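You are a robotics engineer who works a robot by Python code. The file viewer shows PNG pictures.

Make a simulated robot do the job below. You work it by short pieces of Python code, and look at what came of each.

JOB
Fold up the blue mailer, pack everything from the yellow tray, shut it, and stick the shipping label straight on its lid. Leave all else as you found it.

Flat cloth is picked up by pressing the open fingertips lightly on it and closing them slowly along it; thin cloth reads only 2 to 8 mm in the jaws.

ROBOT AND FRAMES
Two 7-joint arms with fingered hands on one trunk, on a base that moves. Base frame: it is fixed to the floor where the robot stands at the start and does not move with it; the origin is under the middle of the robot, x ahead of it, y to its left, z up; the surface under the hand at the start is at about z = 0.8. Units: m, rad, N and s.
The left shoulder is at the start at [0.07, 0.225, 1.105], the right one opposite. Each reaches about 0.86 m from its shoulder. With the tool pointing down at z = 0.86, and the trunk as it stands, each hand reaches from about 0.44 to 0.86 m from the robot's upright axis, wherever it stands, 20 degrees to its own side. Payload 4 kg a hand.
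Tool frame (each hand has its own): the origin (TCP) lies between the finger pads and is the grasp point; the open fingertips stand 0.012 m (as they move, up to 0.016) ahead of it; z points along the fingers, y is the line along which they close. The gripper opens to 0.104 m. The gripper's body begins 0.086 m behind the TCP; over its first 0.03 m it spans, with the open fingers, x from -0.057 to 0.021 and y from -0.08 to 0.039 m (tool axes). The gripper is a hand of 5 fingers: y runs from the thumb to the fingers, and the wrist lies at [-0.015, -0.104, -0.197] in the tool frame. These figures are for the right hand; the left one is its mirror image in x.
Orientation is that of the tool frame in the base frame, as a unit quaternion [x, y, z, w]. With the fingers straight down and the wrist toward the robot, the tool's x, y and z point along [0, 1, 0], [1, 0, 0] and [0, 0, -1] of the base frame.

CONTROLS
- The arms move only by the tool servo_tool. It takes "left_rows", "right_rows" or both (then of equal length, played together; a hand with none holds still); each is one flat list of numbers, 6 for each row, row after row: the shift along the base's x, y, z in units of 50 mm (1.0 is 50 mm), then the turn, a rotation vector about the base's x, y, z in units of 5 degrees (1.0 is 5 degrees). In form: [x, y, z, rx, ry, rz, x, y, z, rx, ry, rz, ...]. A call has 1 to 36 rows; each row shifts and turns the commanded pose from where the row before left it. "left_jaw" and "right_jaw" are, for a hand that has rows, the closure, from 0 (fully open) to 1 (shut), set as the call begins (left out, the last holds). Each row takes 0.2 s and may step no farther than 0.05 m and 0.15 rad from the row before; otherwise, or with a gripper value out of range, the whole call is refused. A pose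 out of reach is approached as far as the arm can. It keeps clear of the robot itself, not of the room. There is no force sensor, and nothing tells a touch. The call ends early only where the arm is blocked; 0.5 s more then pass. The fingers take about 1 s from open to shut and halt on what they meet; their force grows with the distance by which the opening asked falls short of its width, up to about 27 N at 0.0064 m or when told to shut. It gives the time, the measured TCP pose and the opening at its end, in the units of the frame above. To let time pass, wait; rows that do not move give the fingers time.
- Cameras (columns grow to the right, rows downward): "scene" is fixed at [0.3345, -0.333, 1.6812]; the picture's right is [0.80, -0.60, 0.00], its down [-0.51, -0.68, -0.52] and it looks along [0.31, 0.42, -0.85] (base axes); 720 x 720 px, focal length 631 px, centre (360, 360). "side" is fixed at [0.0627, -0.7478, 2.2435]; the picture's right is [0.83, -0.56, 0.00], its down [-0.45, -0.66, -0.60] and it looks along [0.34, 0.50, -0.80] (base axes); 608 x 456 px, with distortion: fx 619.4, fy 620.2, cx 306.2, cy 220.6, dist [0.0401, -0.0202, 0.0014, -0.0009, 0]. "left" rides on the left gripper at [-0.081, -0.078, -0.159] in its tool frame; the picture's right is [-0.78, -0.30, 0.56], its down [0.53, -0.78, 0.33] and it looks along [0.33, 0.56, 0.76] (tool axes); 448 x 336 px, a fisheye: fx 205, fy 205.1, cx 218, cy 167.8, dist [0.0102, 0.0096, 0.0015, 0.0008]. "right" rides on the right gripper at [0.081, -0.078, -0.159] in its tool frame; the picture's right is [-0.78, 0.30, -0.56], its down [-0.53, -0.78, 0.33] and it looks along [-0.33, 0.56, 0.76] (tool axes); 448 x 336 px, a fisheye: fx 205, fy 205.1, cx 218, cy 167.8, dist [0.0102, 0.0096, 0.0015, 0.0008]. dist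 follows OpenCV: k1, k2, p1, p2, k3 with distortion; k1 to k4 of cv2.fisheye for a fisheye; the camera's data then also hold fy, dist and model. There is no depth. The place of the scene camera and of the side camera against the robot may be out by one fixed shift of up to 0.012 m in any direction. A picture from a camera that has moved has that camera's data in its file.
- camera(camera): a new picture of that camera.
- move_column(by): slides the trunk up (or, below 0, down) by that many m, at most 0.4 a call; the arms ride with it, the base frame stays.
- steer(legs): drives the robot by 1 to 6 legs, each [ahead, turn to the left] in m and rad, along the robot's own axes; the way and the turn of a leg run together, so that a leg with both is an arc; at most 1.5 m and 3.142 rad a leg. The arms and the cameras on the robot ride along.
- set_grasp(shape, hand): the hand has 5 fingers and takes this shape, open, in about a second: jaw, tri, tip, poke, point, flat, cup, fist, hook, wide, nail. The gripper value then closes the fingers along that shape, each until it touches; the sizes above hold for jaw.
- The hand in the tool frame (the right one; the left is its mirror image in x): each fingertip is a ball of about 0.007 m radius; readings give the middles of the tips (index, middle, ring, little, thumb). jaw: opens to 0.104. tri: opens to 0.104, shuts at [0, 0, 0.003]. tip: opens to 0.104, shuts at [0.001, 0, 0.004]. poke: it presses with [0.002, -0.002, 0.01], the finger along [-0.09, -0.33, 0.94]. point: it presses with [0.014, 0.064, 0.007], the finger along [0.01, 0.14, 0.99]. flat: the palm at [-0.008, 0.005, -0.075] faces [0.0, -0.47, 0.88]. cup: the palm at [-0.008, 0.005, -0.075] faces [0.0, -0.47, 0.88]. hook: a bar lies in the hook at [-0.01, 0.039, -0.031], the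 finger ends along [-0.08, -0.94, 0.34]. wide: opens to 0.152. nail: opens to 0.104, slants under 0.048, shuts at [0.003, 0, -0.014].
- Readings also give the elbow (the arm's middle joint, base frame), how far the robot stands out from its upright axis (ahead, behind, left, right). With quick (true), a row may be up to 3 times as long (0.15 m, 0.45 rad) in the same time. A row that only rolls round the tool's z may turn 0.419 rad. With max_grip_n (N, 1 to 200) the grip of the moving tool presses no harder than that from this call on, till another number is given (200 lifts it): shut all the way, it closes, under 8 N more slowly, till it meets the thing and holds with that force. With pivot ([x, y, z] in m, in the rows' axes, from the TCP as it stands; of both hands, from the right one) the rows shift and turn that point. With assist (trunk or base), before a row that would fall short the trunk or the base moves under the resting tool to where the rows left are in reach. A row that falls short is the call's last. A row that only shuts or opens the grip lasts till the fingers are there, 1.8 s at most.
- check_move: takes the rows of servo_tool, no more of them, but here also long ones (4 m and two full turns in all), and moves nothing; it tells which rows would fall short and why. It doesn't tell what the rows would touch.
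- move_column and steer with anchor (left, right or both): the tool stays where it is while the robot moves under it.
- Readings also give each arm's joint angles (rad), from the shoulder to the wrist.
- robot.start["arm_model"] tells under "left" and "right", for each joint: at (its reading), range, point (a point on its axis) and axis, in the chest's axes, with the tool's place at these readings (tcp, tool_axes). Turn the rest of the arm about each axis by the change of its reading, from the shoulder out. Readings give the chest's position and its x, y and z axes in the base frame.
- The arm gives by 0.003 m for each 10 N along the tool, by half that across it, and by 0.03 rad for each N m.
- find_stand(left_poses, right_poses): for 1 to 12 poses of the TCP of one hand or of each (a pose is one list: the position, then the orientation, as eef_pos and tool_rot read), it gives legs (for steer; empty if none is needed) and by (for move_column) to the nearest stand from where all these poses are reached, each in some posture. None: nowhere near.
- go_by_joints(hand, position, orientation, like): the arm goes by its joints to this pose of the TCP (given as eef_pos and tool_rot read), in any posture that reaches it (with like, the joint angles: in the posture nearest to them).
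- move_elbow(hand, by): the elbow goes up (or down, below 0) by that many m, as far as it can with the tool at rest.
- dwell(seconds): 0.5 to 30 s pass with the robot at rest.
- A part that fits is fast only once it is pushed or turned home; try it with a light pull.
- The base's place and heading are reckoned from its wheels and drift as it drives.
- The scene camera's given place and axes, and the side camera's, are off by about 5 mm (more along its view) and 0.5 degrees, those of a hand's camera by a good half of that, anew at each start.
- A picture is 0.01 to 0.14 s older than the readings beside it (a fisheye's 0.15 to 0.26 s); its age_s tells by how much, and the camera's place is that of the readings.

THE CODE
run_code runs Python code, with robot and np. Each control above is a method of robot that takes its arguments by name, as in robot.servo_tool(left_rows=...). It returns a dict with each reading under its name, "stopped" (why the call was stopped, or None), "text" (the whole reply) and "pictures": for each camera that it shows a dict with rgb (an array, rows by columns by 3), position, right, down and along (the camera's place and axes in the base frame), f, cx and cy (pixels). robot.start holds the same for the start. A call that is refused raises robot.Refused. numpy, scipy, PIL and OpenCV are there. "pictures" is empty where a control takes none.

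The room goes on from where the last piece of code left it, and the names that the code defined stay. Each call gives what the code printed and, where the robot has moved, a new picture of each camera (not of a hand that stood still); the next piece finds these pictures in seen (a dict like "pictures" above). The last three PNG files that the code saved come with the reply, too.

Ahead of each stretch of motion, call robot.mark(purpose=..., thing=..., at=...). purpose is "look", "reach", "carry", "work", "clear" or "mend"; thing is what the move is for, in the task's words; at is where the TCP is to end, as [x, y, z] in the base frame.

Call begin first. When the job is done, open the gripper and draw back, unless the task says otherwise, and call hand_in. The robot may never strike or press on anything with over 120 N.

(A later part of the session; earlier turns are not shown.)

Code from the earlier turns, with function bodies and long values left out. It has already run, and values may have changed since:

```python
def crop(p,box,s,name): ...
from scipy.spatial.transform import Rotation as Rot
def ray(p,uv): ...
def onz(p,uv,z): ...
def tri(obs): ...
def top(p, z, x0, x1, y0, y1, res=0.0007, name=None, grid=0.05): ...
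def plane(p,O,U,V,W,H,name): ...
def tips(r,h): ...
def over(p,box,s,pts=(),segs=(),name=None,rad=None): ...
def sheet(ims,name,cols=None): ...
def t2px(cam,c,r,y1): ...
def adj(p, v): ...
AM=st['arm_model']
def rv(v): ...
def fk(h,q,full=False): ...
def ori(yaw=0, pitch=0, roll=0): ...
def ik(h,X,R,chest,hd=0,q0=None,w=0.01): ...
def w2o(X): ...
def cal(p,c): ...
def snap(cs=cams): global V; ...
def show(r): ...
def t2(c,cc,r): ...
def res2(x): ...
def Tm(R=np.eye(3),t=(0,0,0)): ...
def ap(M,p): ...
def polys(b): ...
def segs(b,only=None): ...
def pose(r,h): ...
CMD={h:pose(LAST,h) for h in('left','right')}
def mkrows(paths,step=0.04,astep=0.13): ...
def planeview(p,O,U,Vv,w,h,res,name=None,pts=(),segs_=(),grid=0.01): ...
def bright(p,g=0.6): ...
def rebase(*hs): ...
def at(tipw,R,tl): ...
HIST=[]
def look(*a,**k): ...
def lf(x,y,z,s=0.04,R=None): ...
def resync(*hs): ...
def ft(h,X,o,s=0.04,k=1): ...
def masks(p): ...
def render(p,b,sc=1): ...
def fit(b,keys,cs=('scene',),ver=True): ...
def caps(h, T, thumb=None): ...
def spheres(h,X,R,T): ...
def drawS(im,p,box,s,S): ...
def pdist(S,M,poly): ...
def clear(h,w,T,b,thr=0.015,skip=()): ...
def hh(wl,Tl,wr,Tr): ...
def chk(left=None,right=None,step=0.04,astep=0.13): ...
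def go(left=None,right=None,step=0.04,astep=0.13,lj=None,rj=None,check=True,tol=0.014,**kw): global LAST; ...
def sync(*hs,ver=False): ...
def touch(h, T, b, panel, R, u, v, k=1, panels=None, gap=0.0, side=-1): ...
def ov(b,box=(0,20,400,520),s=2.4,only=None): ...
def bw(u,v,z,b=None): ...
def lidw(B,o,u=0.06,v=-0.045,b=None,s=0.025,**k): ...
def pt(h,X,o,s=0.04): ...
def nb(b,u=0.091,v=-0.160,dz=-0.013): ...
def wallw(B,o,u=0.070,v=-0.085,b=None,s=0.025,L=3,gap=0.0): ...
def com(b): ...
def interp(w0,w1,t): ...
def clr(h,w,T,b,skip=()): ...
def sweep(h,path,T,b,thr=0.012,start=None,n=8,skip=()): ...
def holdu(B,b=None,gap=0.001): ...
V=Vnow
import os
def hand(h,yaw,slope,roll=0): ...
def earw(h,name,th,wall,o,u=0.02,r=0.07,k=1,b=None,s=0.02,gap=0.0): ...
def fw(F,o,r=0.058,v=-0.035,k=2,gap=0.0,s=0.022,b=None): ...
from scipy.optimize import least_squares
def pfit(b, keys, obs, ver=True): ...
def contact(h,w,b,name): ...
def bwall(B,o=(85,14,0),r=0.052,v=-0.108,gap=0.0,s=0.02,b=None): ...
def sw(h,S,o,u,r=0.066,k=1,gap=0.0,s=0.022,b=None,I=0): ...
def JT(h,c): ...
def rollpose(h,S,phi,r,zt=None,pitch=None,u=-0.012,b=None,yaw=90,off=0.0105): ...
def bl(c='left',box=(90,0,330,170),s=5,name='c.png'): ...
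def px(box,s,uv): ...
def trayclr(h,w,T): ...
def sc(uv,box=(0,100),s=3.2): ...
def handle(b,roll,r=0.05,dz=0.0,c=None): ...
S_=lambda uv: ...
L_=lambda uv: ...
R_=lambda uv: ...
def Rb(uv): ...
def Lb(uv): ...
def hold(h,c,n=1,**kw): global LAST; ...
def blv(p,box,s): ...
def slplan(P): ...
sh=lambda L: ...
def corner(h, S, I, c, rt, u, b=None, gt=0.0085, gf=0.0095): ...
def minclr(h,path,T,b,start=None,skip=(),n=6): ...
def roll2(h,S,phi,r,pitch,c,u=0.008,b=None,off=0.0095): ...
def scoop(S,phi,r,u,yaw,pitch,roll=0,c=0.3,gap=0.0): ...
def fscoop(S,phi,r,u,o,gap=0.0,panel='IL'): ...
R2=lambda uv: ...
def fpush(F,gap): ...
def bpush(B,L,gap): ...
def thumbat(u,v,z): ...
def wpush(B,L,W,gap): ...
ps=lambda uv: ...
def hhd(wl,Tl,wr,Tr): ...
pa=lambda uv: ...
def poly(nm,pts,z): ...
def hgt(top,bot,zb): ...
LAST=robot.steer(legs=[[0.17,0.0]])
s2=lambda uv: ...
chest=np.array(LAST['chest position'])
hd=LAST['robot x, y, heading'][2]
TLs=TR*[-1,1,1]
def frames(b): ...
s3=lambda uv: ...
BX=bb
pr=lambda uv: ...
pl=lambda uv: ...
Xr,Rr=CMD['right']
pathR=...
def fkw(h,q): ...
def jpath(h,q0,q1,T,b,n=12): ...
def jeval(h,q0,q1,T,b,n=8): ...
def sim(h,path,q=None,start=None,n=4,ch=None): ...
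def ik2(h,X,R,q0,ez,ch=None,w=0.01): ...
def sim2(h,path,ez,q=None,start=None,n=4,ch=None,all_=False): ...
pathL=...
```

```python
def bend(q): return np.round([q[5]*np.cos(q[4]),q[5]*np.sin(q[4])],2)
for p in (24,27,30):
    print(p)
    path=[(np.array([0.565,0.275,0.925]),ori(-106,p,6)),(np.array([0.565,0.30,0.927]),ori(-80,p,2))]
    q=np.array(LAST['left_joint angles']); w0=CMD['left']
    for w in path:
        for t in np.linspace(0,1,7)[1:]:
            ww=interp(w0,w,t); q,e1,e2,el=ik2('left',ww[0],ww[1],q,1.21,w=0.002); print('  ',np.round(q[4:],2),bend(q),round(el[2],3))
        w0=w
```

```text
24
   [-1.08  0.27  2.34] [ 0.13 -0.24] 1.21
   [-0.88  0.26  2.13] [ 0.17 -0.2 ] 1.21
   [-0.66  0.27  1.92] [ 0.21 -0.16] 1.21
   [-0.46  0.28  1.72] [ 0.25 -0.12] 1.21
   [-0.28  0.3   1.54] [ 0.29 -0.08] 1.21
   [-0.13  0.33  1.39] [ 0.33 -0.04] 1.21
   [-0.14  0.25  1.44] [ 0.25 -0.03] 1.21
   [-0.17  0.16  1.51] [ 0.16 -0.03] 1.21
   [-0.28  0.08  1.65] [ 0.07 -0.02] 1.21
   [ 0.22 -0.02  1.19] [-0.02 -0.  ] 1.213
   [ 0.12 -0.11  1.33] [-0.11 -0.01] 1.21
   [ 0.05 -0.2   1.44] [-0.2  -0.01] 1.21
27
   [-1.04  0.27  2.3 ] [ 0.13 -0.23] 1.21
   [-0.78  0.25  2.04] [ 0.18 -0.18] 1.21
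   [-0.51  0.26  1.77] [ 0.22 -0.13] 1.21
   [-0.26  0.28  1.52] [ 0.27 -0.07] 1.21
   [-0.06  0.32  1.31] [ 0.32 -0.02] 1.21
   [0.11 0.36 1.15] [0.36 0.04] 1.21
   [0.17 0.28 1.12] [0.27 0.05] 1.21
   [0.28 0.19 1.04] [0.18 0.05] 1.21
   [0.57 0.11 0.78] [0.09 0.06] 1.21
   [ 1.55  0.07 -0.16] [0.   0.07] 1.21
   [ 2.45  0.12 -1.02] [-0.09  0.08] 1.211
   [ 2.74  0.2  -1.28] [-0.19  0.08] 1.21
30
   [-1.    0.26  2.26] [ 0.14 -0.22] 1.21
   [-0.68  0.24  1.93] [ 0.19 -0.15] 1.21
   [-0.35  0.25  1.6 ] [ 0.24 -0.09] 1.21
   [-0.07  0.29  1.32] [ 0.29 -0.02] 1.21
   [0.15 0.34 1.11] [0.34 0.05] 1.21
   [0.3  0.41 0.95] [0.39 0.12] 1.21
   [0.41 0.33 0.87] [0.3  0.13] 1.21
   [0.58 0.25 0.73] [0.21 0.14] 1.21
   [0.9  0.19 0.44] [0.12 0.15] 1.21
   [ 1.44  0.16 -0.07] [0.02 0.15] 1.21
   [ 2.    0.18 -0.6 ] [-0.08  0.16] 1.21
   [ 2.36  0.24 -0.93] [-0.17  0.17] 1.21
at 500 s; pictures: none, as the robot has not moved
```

```python
w1=(np.array([0.562,0.280,0.925]),ori(-102,25,6),0.04)
wr=pose(LAST,'right'); TRr=np.array(LAST['right_fingertips'])
print([round(hhd(interp(CMD['left'],w1,t),TLs,wr,TRr)[0]*1e3) for t in (0,.25,.5,.75,1)])
robot.mark(purpose='reach',thing='foam pad',at=[0.615,0.86,0.91])
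go(left=[w1])
q=np.array(LAST['left_joint angles']); print(bend(q)); ez=LAST['left_elbow'][2]
chest=np.array(LAST['chest position'])
for p in (23,25,27):
    print(p); w=(np.array([0.562,0.305,0.927]),ori(-76,p,2)); qq=q.copy()
    for t in np.linspace(0,1,7):
        ww=interp(pose(LAST,'left'),w,t); qq,e1,e2,el=ik2('left',ww[0],ww[1],qq,ez,w=0.002); print('  ',np.round(qq[4:],2),bend(qq),round(el[2],3))
```

```text
[8, 10, 12, 15, 18]
2 rows: every row is in reach
left t 502.1 pos [0.5624 0.2794 0.9235] err mm [ 0.4 -0.6 -1.5] deg [-1.9 -0.4  0.1] gap 0.0 q [1.389, 0.616, -1.731, 1.939, -1.011, 0.394, 2.112] el [0.5292, 0.7512, 1.1181]
[ 0.21 -0.33]
23
   [-1.    0.39  2.1 ] [ 0.21 -0.33] 1.118
   [-1.2   0.35  2.33] [ 0.13 -0.32] 1.118
   [-1.46  0.32  2.63] [ 0.04 -0.31] 1.118
   [-1.75  0.31  2.96] [-0.06 -0.31] 1.118
   [-1.92  0.63  2.98] [-0.21 -0.59] 1.031
   [-2.06  0.88  2.98] [-0.41 -0.78] 0.964
   [-2.18  1.06  2.98] [-0.61 -0.87] 0.921
25
   [-1.    0.39  2.1 ] [ 0.21 -0.33] 1.118
   [-1.18  0.34  2.32] [ 0.13 -0.31] 1.118
   [-1.43  0.3   2.6 ] [ 0.04 -0.3 ] 1.118
   [-1.73  0.29  2.94] [-0.05 -0.28] 1.118
   [-1.91  0.56  2.98] [-0.19 -0.53] 1.039
   [-2.04  0.8   2.98] [-0.37 -0.72] 0.972
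   [-2.16  0.98  2.98] [-0.55 -0.82] 0.927
27
   [-1.    0.39  2.1 ] [ 0.21 -0.33] 1.118
   [-1.16  0.33  2.29] [ 0.13 -0.31] 1.118
   [-1.4   0.29  2.56] [ 0.05 -0.28] 1.118
   [-1.71  0.26  2.91] [-0.04 -0.26] 1.118
   [-1.9   0.5   2.98] [-0.16 -0.47] 1.047
   [-2.03  0.73  2.98] [-0.32 -0.65] 0.98
   [-2.15  0.9   2.98] [-0.49 -0.76] 0.933
at 502 s; pictures: scene, left, side
```

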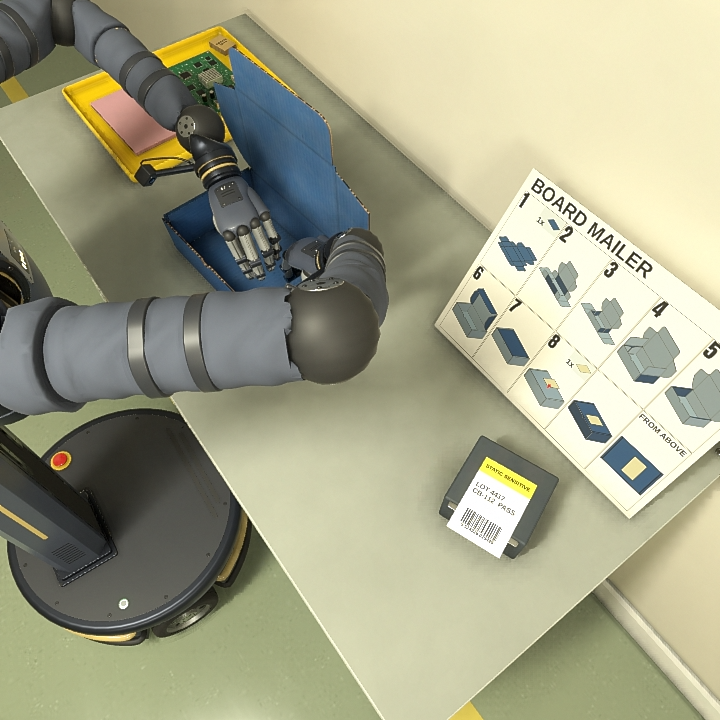

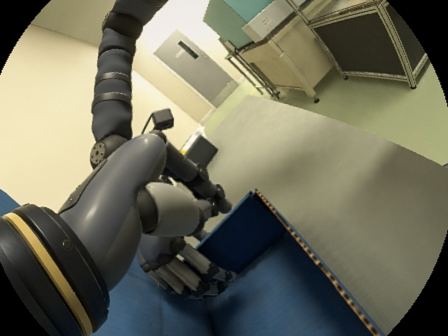

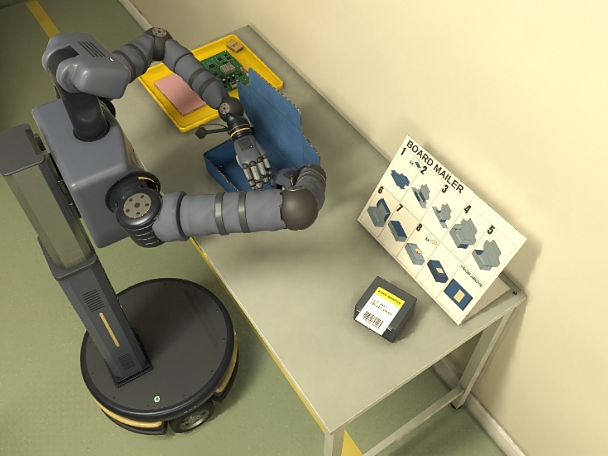

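```python
wl=pose(LAST,'left'); w_=CMD['right']
for w in pathR:
    print([round(hhd(wl,TLs,interp(w_,w,t),TRr)[0]*1e3) for t in (.25,.5,.75,1)]); w_=w
qa=np.array(LAST['left_joint angles']); res=[]
for XB in ([0.55,0.38,0.94],[0.55,0.45,0.94],[0.56,0.55,0.94],[0.57,0.68,0.93]):
  for yw,pt in ((-60,10),(-45,5),(-30,0),(-45,20)):
    for ez in (1.10,1.18):
        qb,e1,e2,el=ik2('left',XB,ori(yw,pt),[1.5,0.8,-1.8,2.2,0.7,-1.0,1.2],ez)
        if e1<0.001 and qb[5]<0:
            r=jeval('left',qa,qb,TLs,BX); zmin=min(fkw('left',qa*(1-t)+qb*t)[0][2] for t in np.linspace(0,1,9))
            res.append((r[0],XB,yw,pt,ez,np.round(qb,2).tolist(),r[1:],round(zmin,3)))
for r in sorted(res,key=lambda r:r[6][0]): print(r)
```

```text
[16, 16, 15, 14]
[11, 9, 5, 1]
[2, 2, 18, 45]
(37, [0.55, 0.38, 0.94], -60, 10, 1.18, [1.63, 0.82, -1.86, 2.4, 0.78, -0.75, 0.92], (np.float64(0.236), np.float64(1.009), np.float64(0.59)), np.float64(0.924))
(37, [0.55, 0.45, 0.94], -60, 10, 1.18, [1.66, 1.11, -1.91, 2.45, 0.96, -0.63, 0.6], (np.float64(0.271), np.float64(1.001), np.float64(0.609)), np.float64(0.924))
(37, [0.55, 0.38, 0.94], -45, 5, 1.18, [1.62, 0.71, -1.81, 2.43, 0.75, -1.07, 1.23], (np.float64(0.283), np.float64(1.024), np.float64(0.596)), np.float64(0.924))
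(37, [0.55, 0.38, 0.94], -60, 10, 1.1, [1.26, 0.85, -1.47, 2.4, 0.86, -0.94, 0.68], (np.float64(0.293), np.float64(1.027), np.float64(0.616)), np.float64(0.924))
(32, [0.55, 0.38, 0.94], -45, 5, 1.1, [1.29, 0.72, -1.48, 2.43, 0.76, -1.25, 1.02], (np.float64(0.328), np.float64(1.039), np.float64(0.618)), np.float64(0.924))
(37, [0.55, 0.38, 0.94], -30, 0, 1.18, [1.61, 0.58, -1.75, 2.41, 0.83, -1.33, 1.47], (np.float64(0.328), np.float64(1.036), np.float64(0.606)), np.float64(0.924))
(12, [0.55, 0.45, 0.94], -60, 10, 1.1, [1.1, 1.12, -1.3, 2.45, 1.04, -0.85, 0.4], (np.float64(0.343), np.float64(1.026), np.float64(0.635)), np.float64(0.924))
(22, [0.55, 0.38, 0.94], -30, 0, 1.1, [1.32, 0.59, -1.47, 2.41, 0.77, -1.52, 1.29], (np.float64(0.367), np.float64(1.048), np.float64(0.628)), np.float64(0.924))
(-8, [0.56, 0.55, 0.94], -45, 5, 1.18, [1.77, 1.41, -1.97, 2.47, 1.1, -0.74, 0.49], (np.float64(0.385), np.float64(1.005), np.float64(0.654)), np.float64(0.924))
(-9, [0.56, 0.55, 0.94], -60, 10, 1.18, [1.78, 1.46, -2.02, 2.37, 1.53, -0.58, -0.15], (np.float64(0.393), np.float64(0.993), np.float64(0.664)), np.float64(0.924))
(-13, [0.56, 0.55, 0.94], -45, 5, 1.1, [0.58, 1.35, -0.71, 2.47, 1.13, -0.95, 0.35], (np.float64(0.468), np.float64(1.04), np.float64(0.676)), np.float64(0.924))
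(-13, [0.56, 0.55, 0.94], -60, 10, 1.1, [0.36, 1.37, -0.49, 2.37, 1.47, -0.8, -0.17], (np.float64(0.478), np.float64(1.032), np.float64(0.686)), np.float64(0.924))
(-14, [0.57, 0.68, 0.93], -45, 20, 1.18, [1.48, 1.85, -1.83, 2.22, 2.13, -0.42, -0.9], (np.float64(0.52), np.float64(0.973), np.float64(0.695)), np.float64(0.923))
(-12, [0.57, 0.68, 0.93], -30, 0, 1.18, [1.36, 1.7, -1.55, 2.33, 1.33, -0.78, 0.22], (np.float64(0.549), np.float64(1.002), np.float64(0.706)), np.float64(0.924))
(-14, [0.57, 0.68, 0.93], -45, 5, 1.18, [1.4, 1.73, -1.61, 2.24, 1.69, -0.68, -0.35], (np.float64(0.556), np.float64(0.992), np.float64(0.713)), np.float64(0.924))
(-15, [0.57, 0.68, 0.93], -60, 10, 1.18, [1.42, 1.71, -1.65, 2.11, 2.11, -0.74, -0.93], (np.float64(0.591), np.float64(0.981), np.float64(0.735)), np.float64(0.915))
(-14, [0.57, 0.68, 0.93], -45, 20, 1.1, [2.12, 1.97, -2.31, 2.22, 1.85, -0.65, -0.7], (np.float64(0.619), np.float64(0.995), np.float64(0.731)), np.float64(0.924))
(-14, [0.57, 0.68, 0.93], -30, 0, 1.1, [2.47, 1.82, -2.53, 2.33, 1.29, -1.01, 0.15], (np.float64(0.659), np.float64(1.031), np.float64(0.743)), np.float64(0.924))
(-16, [0.57, 0.68, 0.93], -45, 5, 1.1, [2.38, 1.85, -2.45, 2.24, 1.58, -0.92, -0.33], (np.float64(0.673), np.float64(1.021), np.float64(0.752)), np.float64(0.924))
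(-13, [0.57, 0.68, 0.93], -60, 10, 1.1, [2.44, 1.84, -2.52, 2.11, 1.9, -0.96, -0.8], (np.float64(0.727), np.float64(1.012), np.float64(0.771)), np.float64(0.924))
at 502 s; pictures: none, as the robot has not moved
```

```python
pathR=[(Xr+[0.003,-0.003,0.035],Rr,0.02),(Xr+[0.008,-0.008,0.072],ori(94,6),0.04),(np.array([0.635,0.19,0.935]),ori(94,25),0.04),(np.array([0.61,0.13,0.95]),ori(90,40),0.04)]
w_=CMD['right']
for w in pathR:
    print([round(hhd(wl,TLs,interp(w_,w,t),TRr)[0]*1e3) for t in (.25,.5,.75,1)]); w_=w
sweep('right',pathR,JT('right',0.6),BX,thr=0.02)
assert minclr('right',pathR,JT('right',0.6),BX)[0]>0.006
robot.mark(purpose='clear',thing='mailer right wall',at=[0.61,0.13,0.95])
go(right=pathR)
look(BX); ov(BX,(100,40,420,360),3); os.remove('c.png')
```

```text
[17, 17, 17, 16]
[17, 16, 15, 13]
[14, 18, 20, 26]
[34, 45, 58, 73]
r 0 [0.64  0.253 0.875] L:palm 18i@1.0 | WR:palm 18i@1.0 | EBR:th 17o@0.1 | SR:th 13o@0.1 | IR:f3 14o@0.9
r 1 [0.645 0.248 0.912] L:palm 11i@1.0 | WR:palm 11i@1.0 | EBR:f1 17i@0.2 | SR:th 17o@0.1 | IR:f1 13o@0.4
r 2 [0.635 0.19  0.935] L:palm 16i@0.1 | WR:palm 13i@0.1
r 3 [0.61 0.13 0.95] 
9 rows: every row is in reach
right t 506.4 pos [0.6097 0.1301 0.9505] err mm [-0.3  0.1  0.5] deg [-1.4  0.   0. ] gap 0.0406 q [1.543, 1.18, -1.955, 1.599, -0.122, 1.129, 1.234] el [0.3549, -0.1611, 1.164]
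at 509 s; pictures: scene, right, side, a.png, b.png
```

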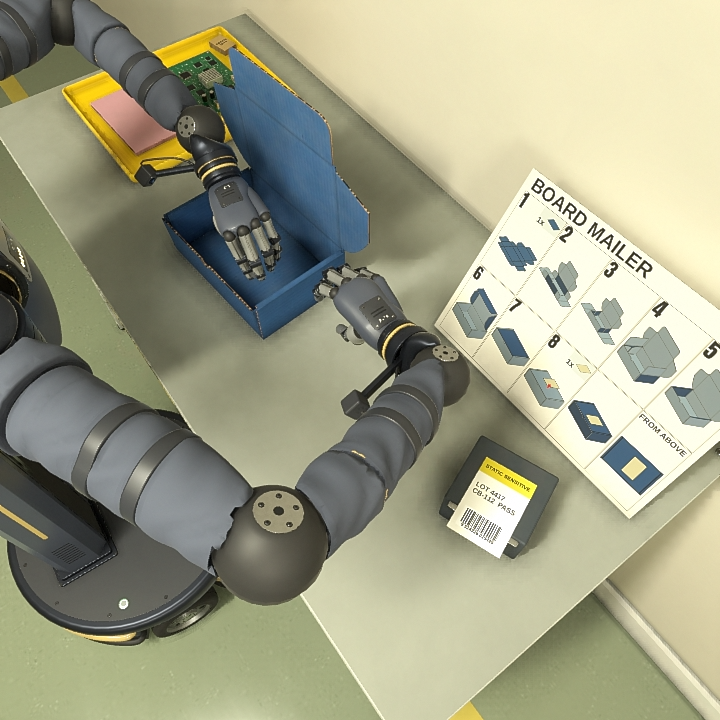

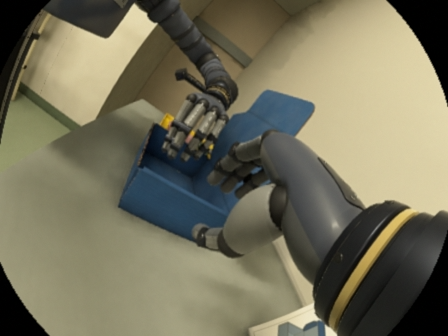

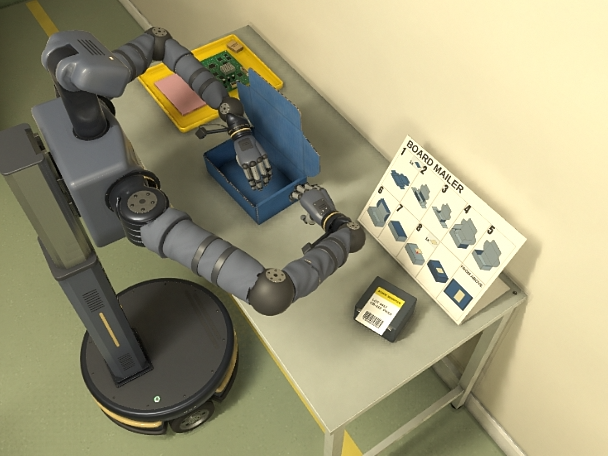

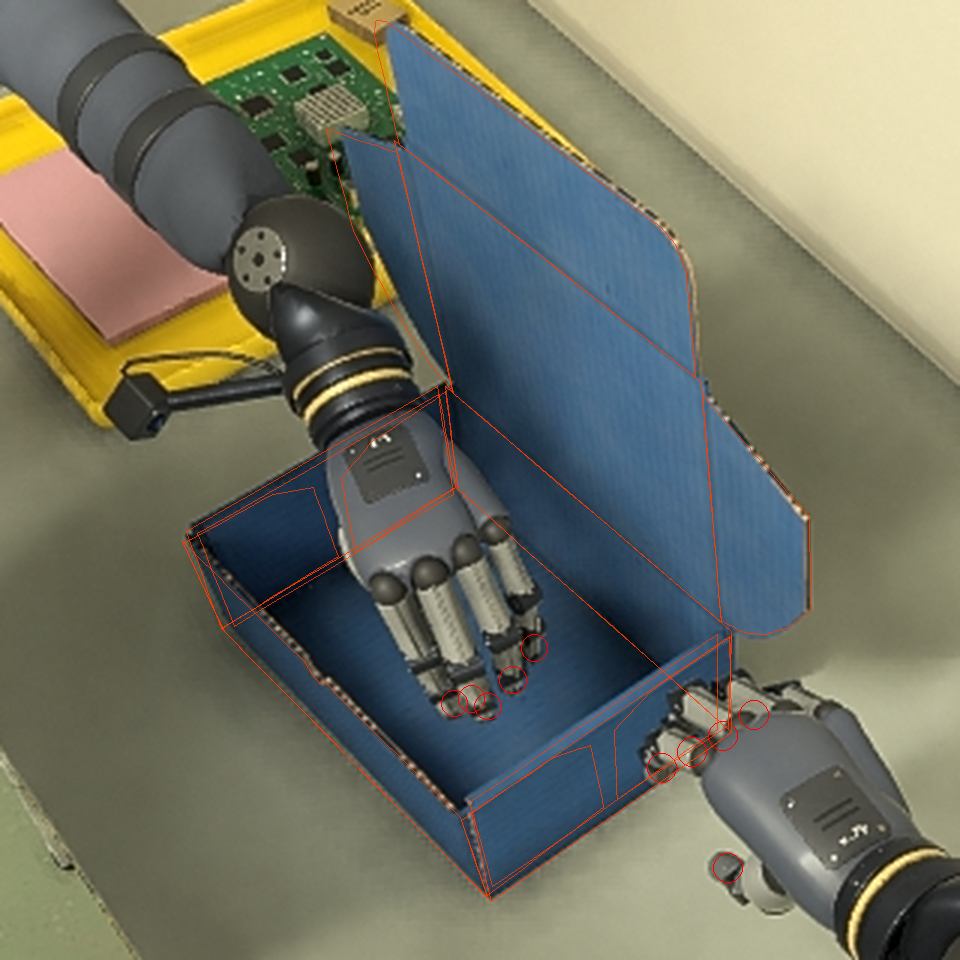

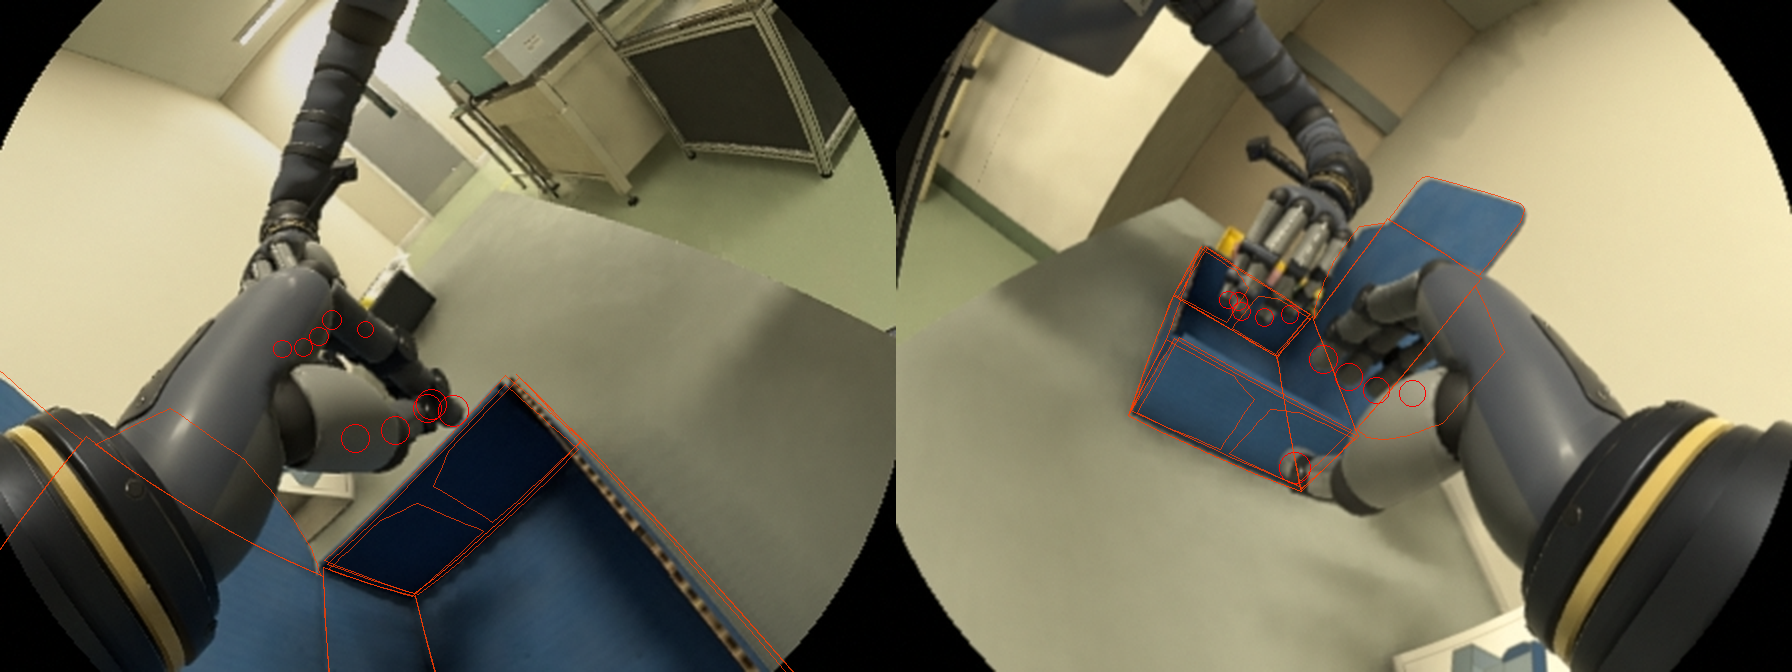

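```python
bl('left',(150,180,320,320),7,'c.png')
XB=np.array([0.545,0.38,0.94]); RB=ori(-55,8)
qb,e1,e2,el=ik2('left',XB,RB,[1.5,0.8,-1.8,2.2,0.7,-1.0,1.2],1.18); print(np.round(qb,2),jeval('left',LAST['left_joint angles'],qb,TLs,BX))
robot.mark(purpose='reach',thing='foam pad',at=[0.615,0.86,0.91])
LAST=robot.go_by_joints(hand='left',position=[float(x) for x in XB],orientation=[float(x) for x in Rot.from_matrix(RB).as_quat()],like=[float(x) for x in qb])
print(LAST['stopped'],LAST['left_eef_pos'],LAST['left_joint angles'],LAST['left_elbow'],LAST['chest position']); resync('left')
pathL=[(np.array([0.565,0.50,0.925]),ori(-32,-4,0),0.048),(np.array([0.578,0.68,0.92]),ori(-10,-5,0),0.048),(np.array([0.615,0.86,0.90]),ori(3,0,0),0.045)]
if LAST['left_joint angles'][5]<0 and not LAST['stopped']:
    print(minclr('left',pathL,TLs,BX)); go(left=pathL)
V_=V; look(BX); ov(BX,(60,10,380,330),3)
```

```text
[ 1.63  0.78 -1.84  2.43  0.75 -0.88  1.05] (33, np.float64(0.254), np.float64(1.013), np.float64(0.589))
None [0.5453, 0.3805, 0.9394] [1.569, 0.794, -1.808, 2.428, 0.731, -0.89, 1.019] [0.4998, 0.8027, 1.1718] [0.1645, 0.3714, 1.1765]
(0.0273, 'SL', 'f0', 1)
13 rows: every row is in reach
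left t 518.1 pos [0.6164 0.8602 0.9001] err mm [1.4 0.2 0.1] deg [0.1 0.1 0.2] gap 0.0 q [1.494, 1.772, -1.747, 1.953, 1.227, -0.728, 0.435] el [0.2156, 0.9235, 1.1684]
at 521 s; pictures: scene, left, side, c.png, a.png, b.png
```

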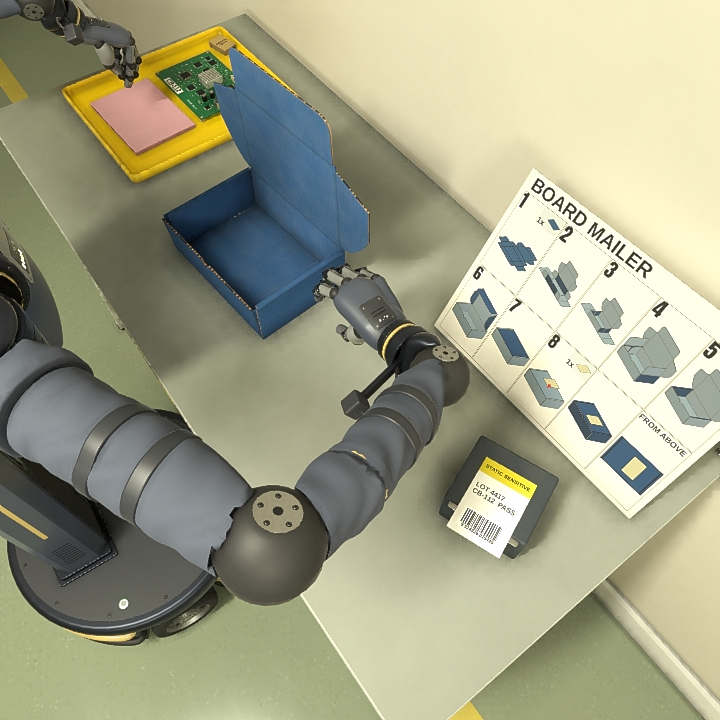

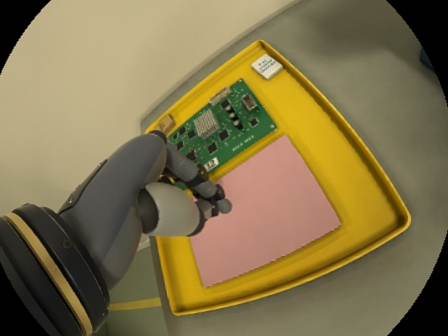

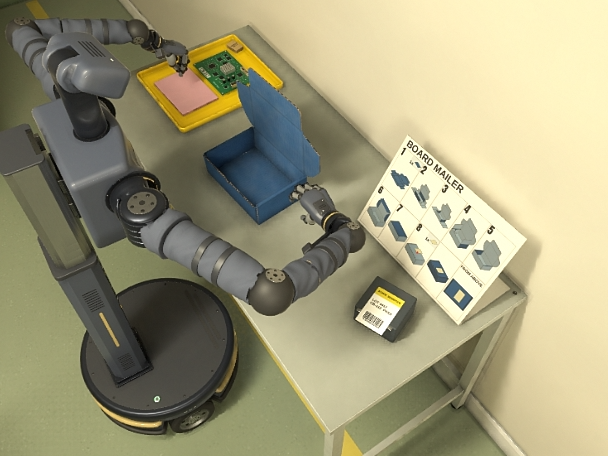

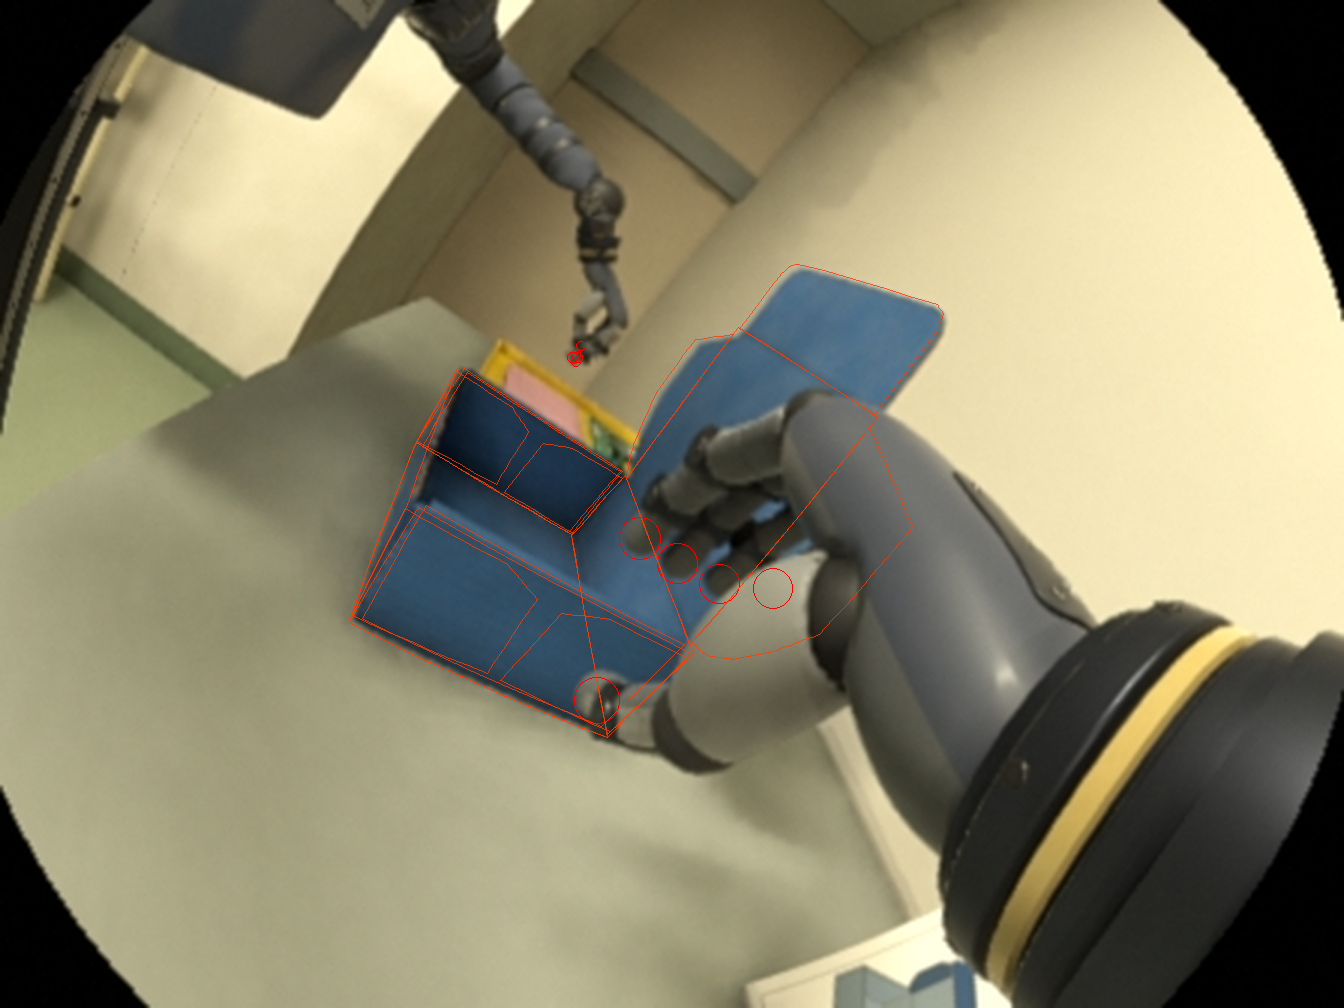

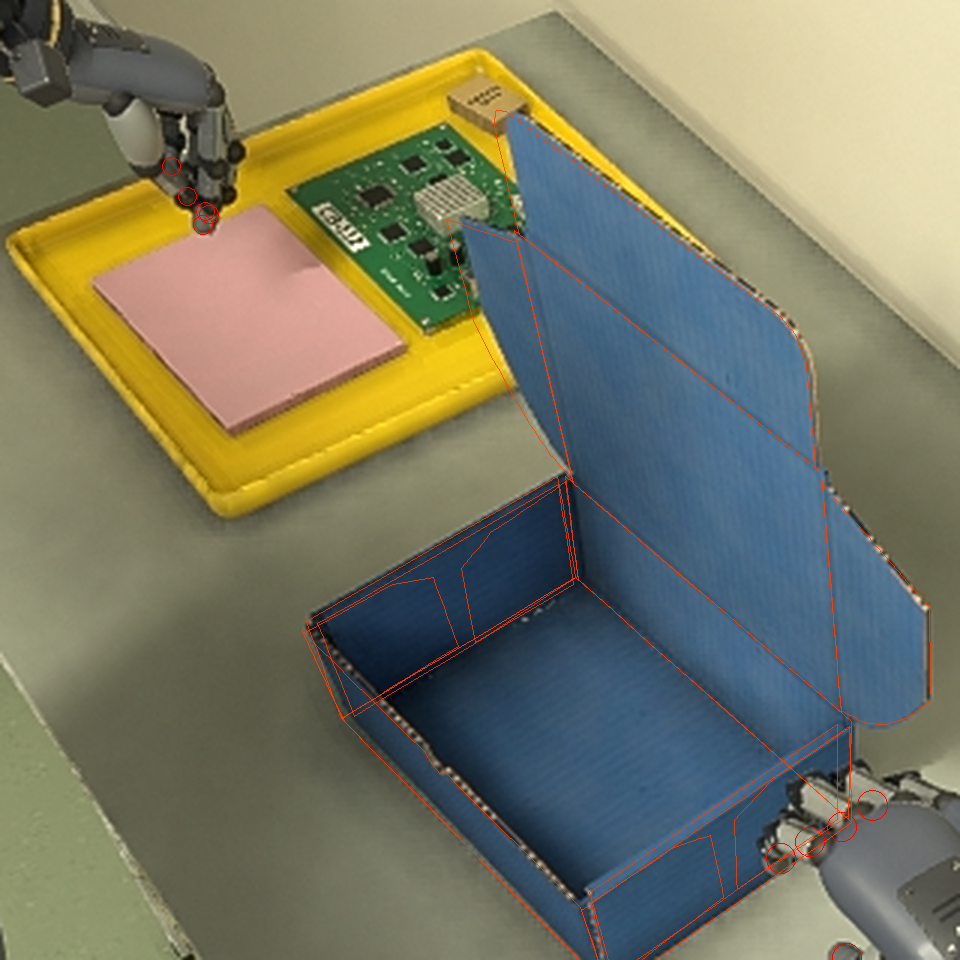

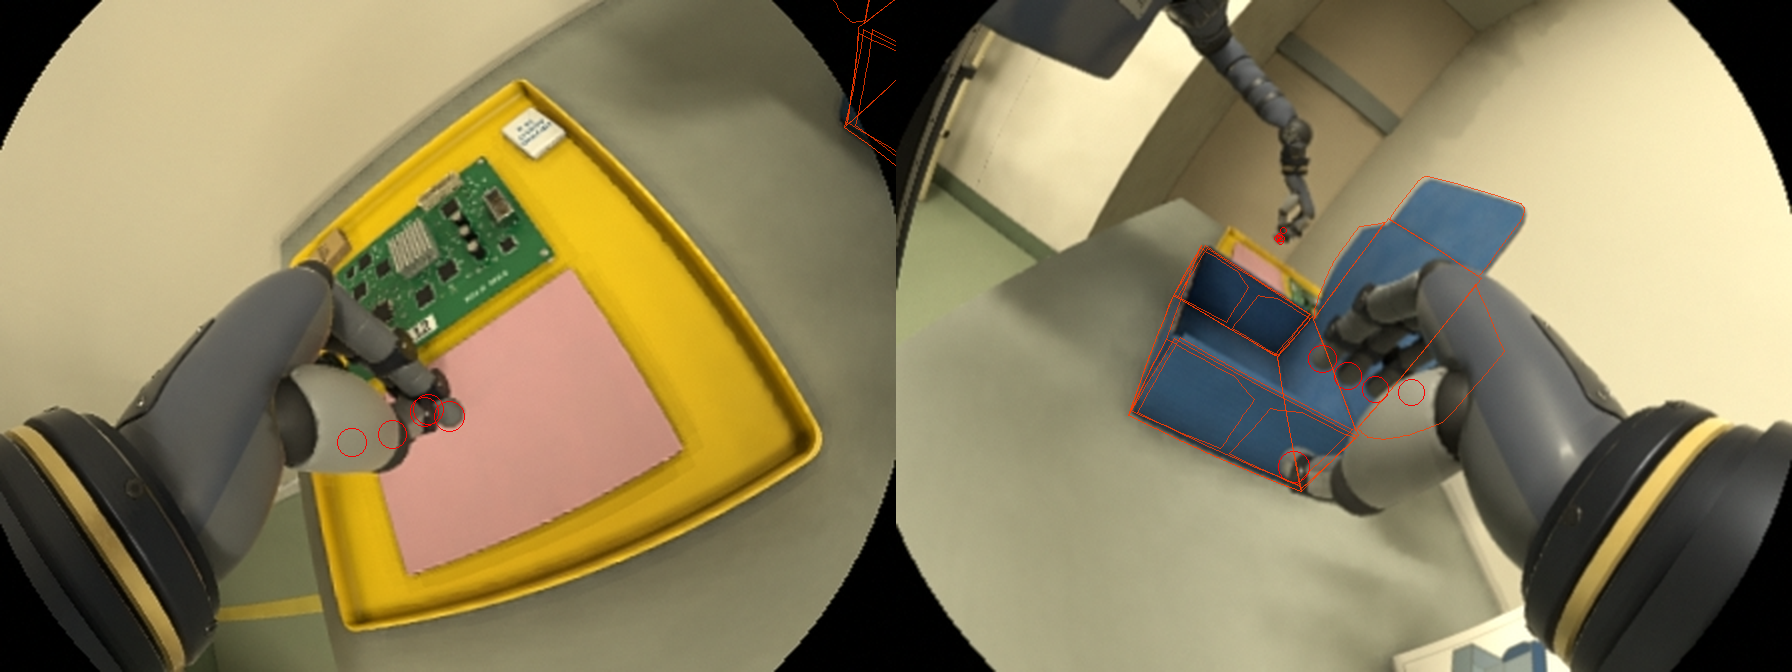

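```python
crop(V['left'],(150,30,360,300),5,'b.png')
crop(V['scene'],(80,25,250,165),8,'a.png')
blv(HIST[-2][1]['left'],(150,180,320,320),7).save('c.png')
```

```text
at 521 s; pictures: b.png, a.png, c.png
```

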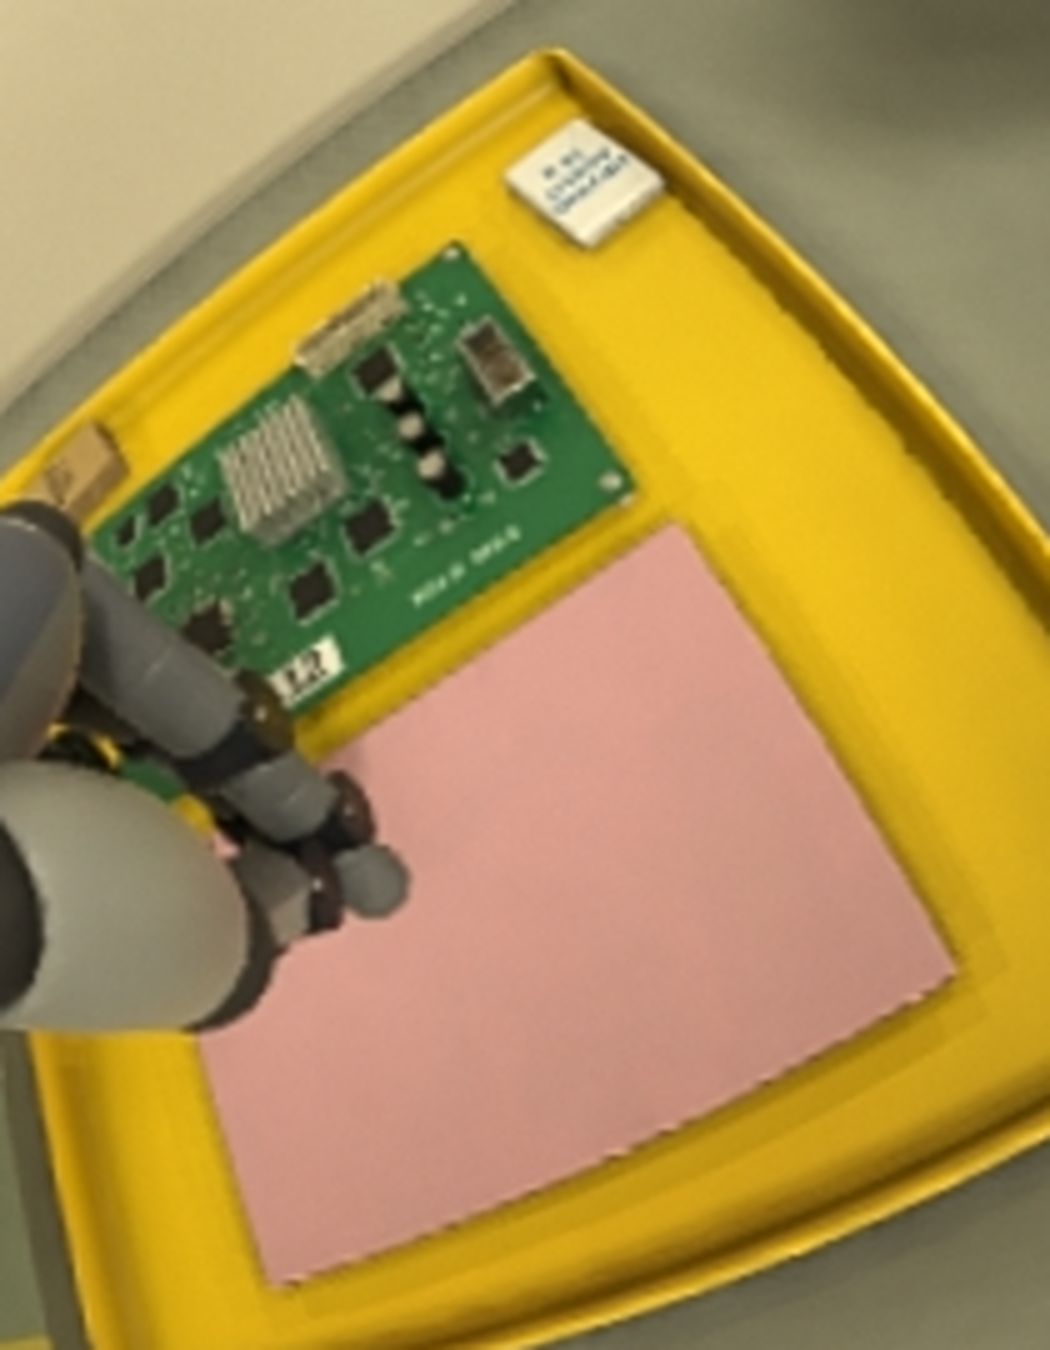

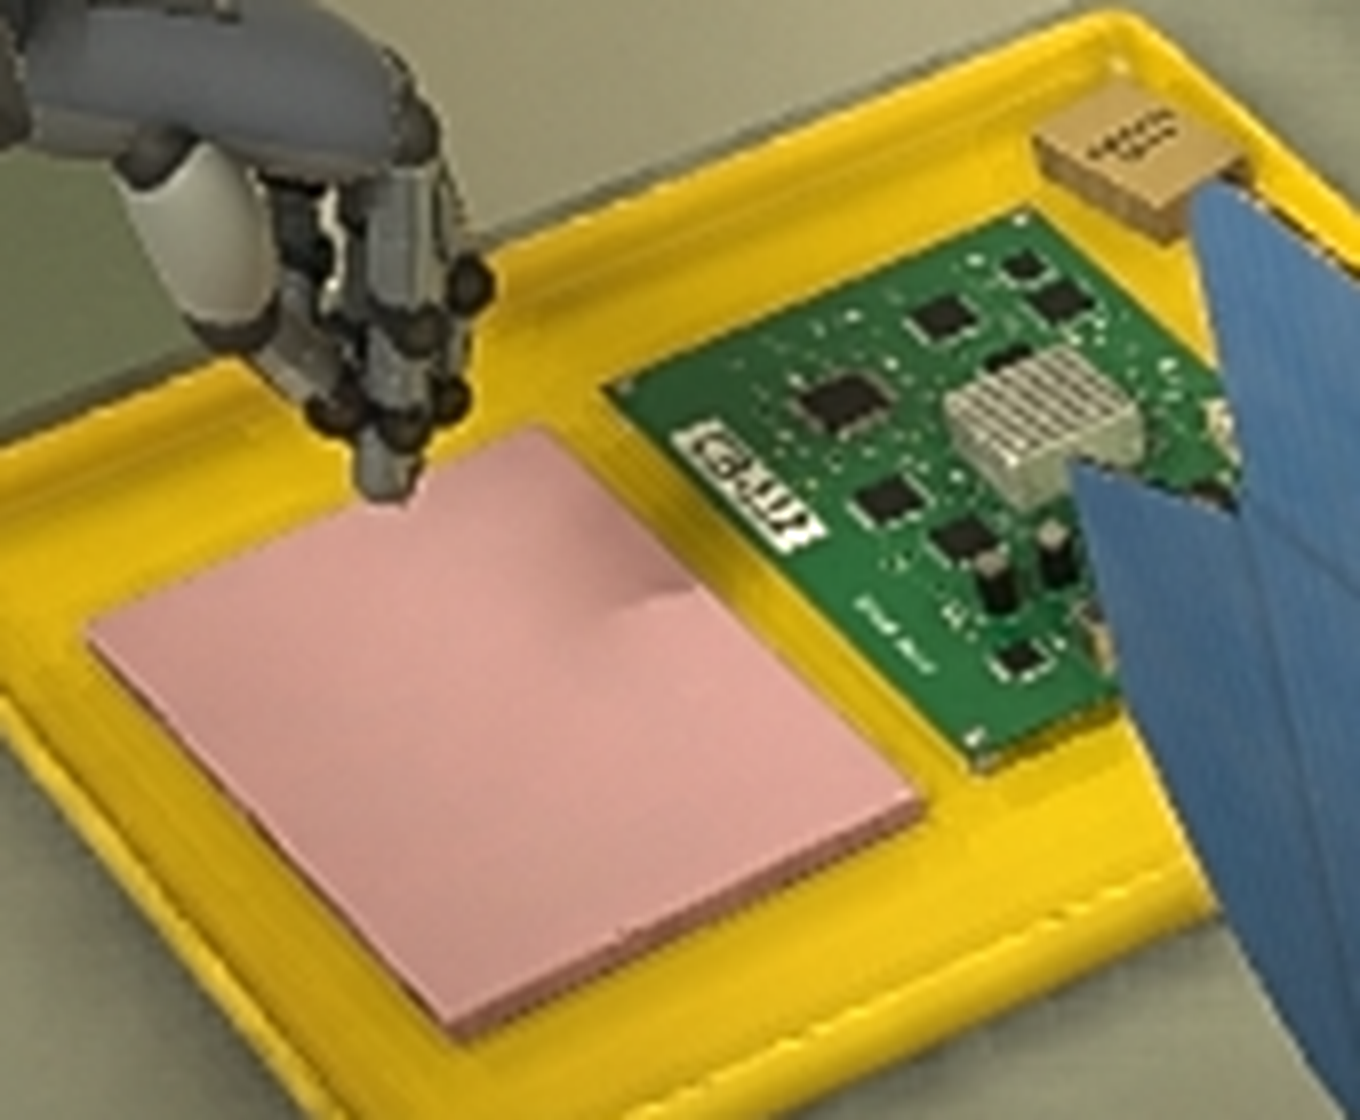

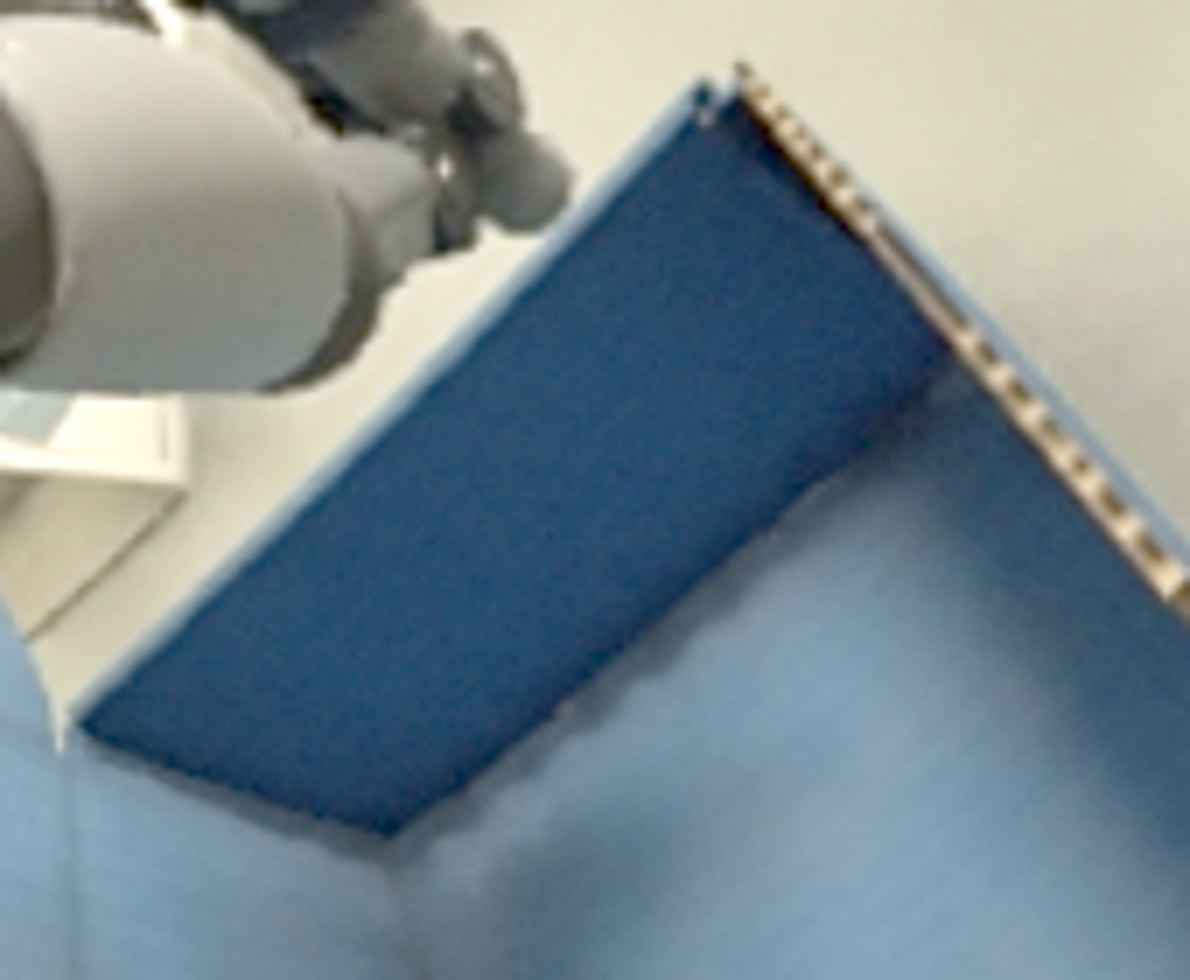

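```python
pl=lambda uv:px((150,30),5,uv); ps=lambda uv:px((80,25),8,uv)
def T2(nm,a,b,conv=ps):
    X,e=tri([(V['left'],pl(a)),(V['scene'],conv(b))]); print(nm,np.round(X,4),np.round(np.ravel(e),1)); return X
f1=T2('foam NR',(957,968),(452,1022)); f2=T2('foam FR',(680,520),(922,797)); f3=T2('foam NL',(272,1284),(84,632))
b1=T2('board NR',(637,487),(972,765)); b2_=T2('board FR',(458,238),(1180,473),pa)
s1=T2('sink NR',(322,490),(885,412),pa); s2_=T2('sink FR',(296,392),(975,368),pa); s3_=T2('sink NL',(247,532),(830,360),pa); s4=T2('sink FL',(218,455),(918,320),pa)
d1=T2('des NL',(590,243),(1140,570),pa); d2=T2('des FL',(505,178),(1268,498),pa)
for nm,uv,z in (('des FR',(582,120),0.81),('des NR',(665,183),0.81),('des NL',(590,243),0.81),('des FL',(505,178),0.81)): print(nm,np.round(onz(V['left'],pl(uv),z),4))
print(np.linalg.norm(f1-f2),np.linalg.norm(f1-f3),np.linalg.norm(b1-b2_))
```

```text
foam NR [0.5653 0.7695 0.8145] [ 0.1  0.4  0.2 -0.1]
foam FR [0.7023 0.7768 0.8146] [-0. -0. -0.  0.]
foam NL [0.5538 0.9687 0.8128] [-0.1  0.6  0.5  0. ]
board NR [0.7199 0.7823 0.8134] [ 0.1  0.1  0.1 -0.1]
board FR [0.8584 0.7874 0.8157] [-0.2 -0.1 -0.   0.2]
sink NR [0.7848 0.8713 0.8215] [-0.7 -0.5 -0.2  0.7]
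sink FR [0.8199 0.8627 0.8318] [ 0.  0.  0. -0.]
sink NL [0.779  0.8977 0.8307] [-0.4 -0.3 -0.1  0.4]
sink FL [0.8166 0.8986 0.8328] [ 0.1  0.1  0.  -0.1]
des NL [0.8187 0.7505 0.8136] [-0.7 -0.6 -0.2  0.7]
des FL [0.8778 0.7595 0.8128] [-0.5 -0.4 -0.1  0.6]
des FR [0.8832 0.7206 0.81  ]
des NR [0.8254 0.7152 0.81  ]
des NL [0.8206 0.7498 0.81  ]
des FL [0.8797 0.759  0.81  ]
0.1371824166387442 0.19954558456251617 0.1385770552860993
at 521 s; pictures: none, as the robot has not moved
```

```python
LAST=robot.set_grasp(shape='wide',hand='left'); print(LAST['left_fingertips'],LAST['left_finger_gap'],LAST['left_eef_pos'])
look(); crop(V['scene'],(60,0,180,120),9,'a.png'); crop(V['left'],(100,100,320,300),5,'b.png'); os.remove('c.png')
```

```text
[[-0.0058, 0.0799, -0.0115], [0.0112, 0.0786, -0.0094], [0.028, 0.0817, -0.0134], [0.0473, 0.0727, -0.0315], [0.0008, -0.0804, -0.0113]] 0.1461 [0.6166, 0.8599, 0.9]
at 524 s; pictures: scene, left, side, a.png, b.png
```

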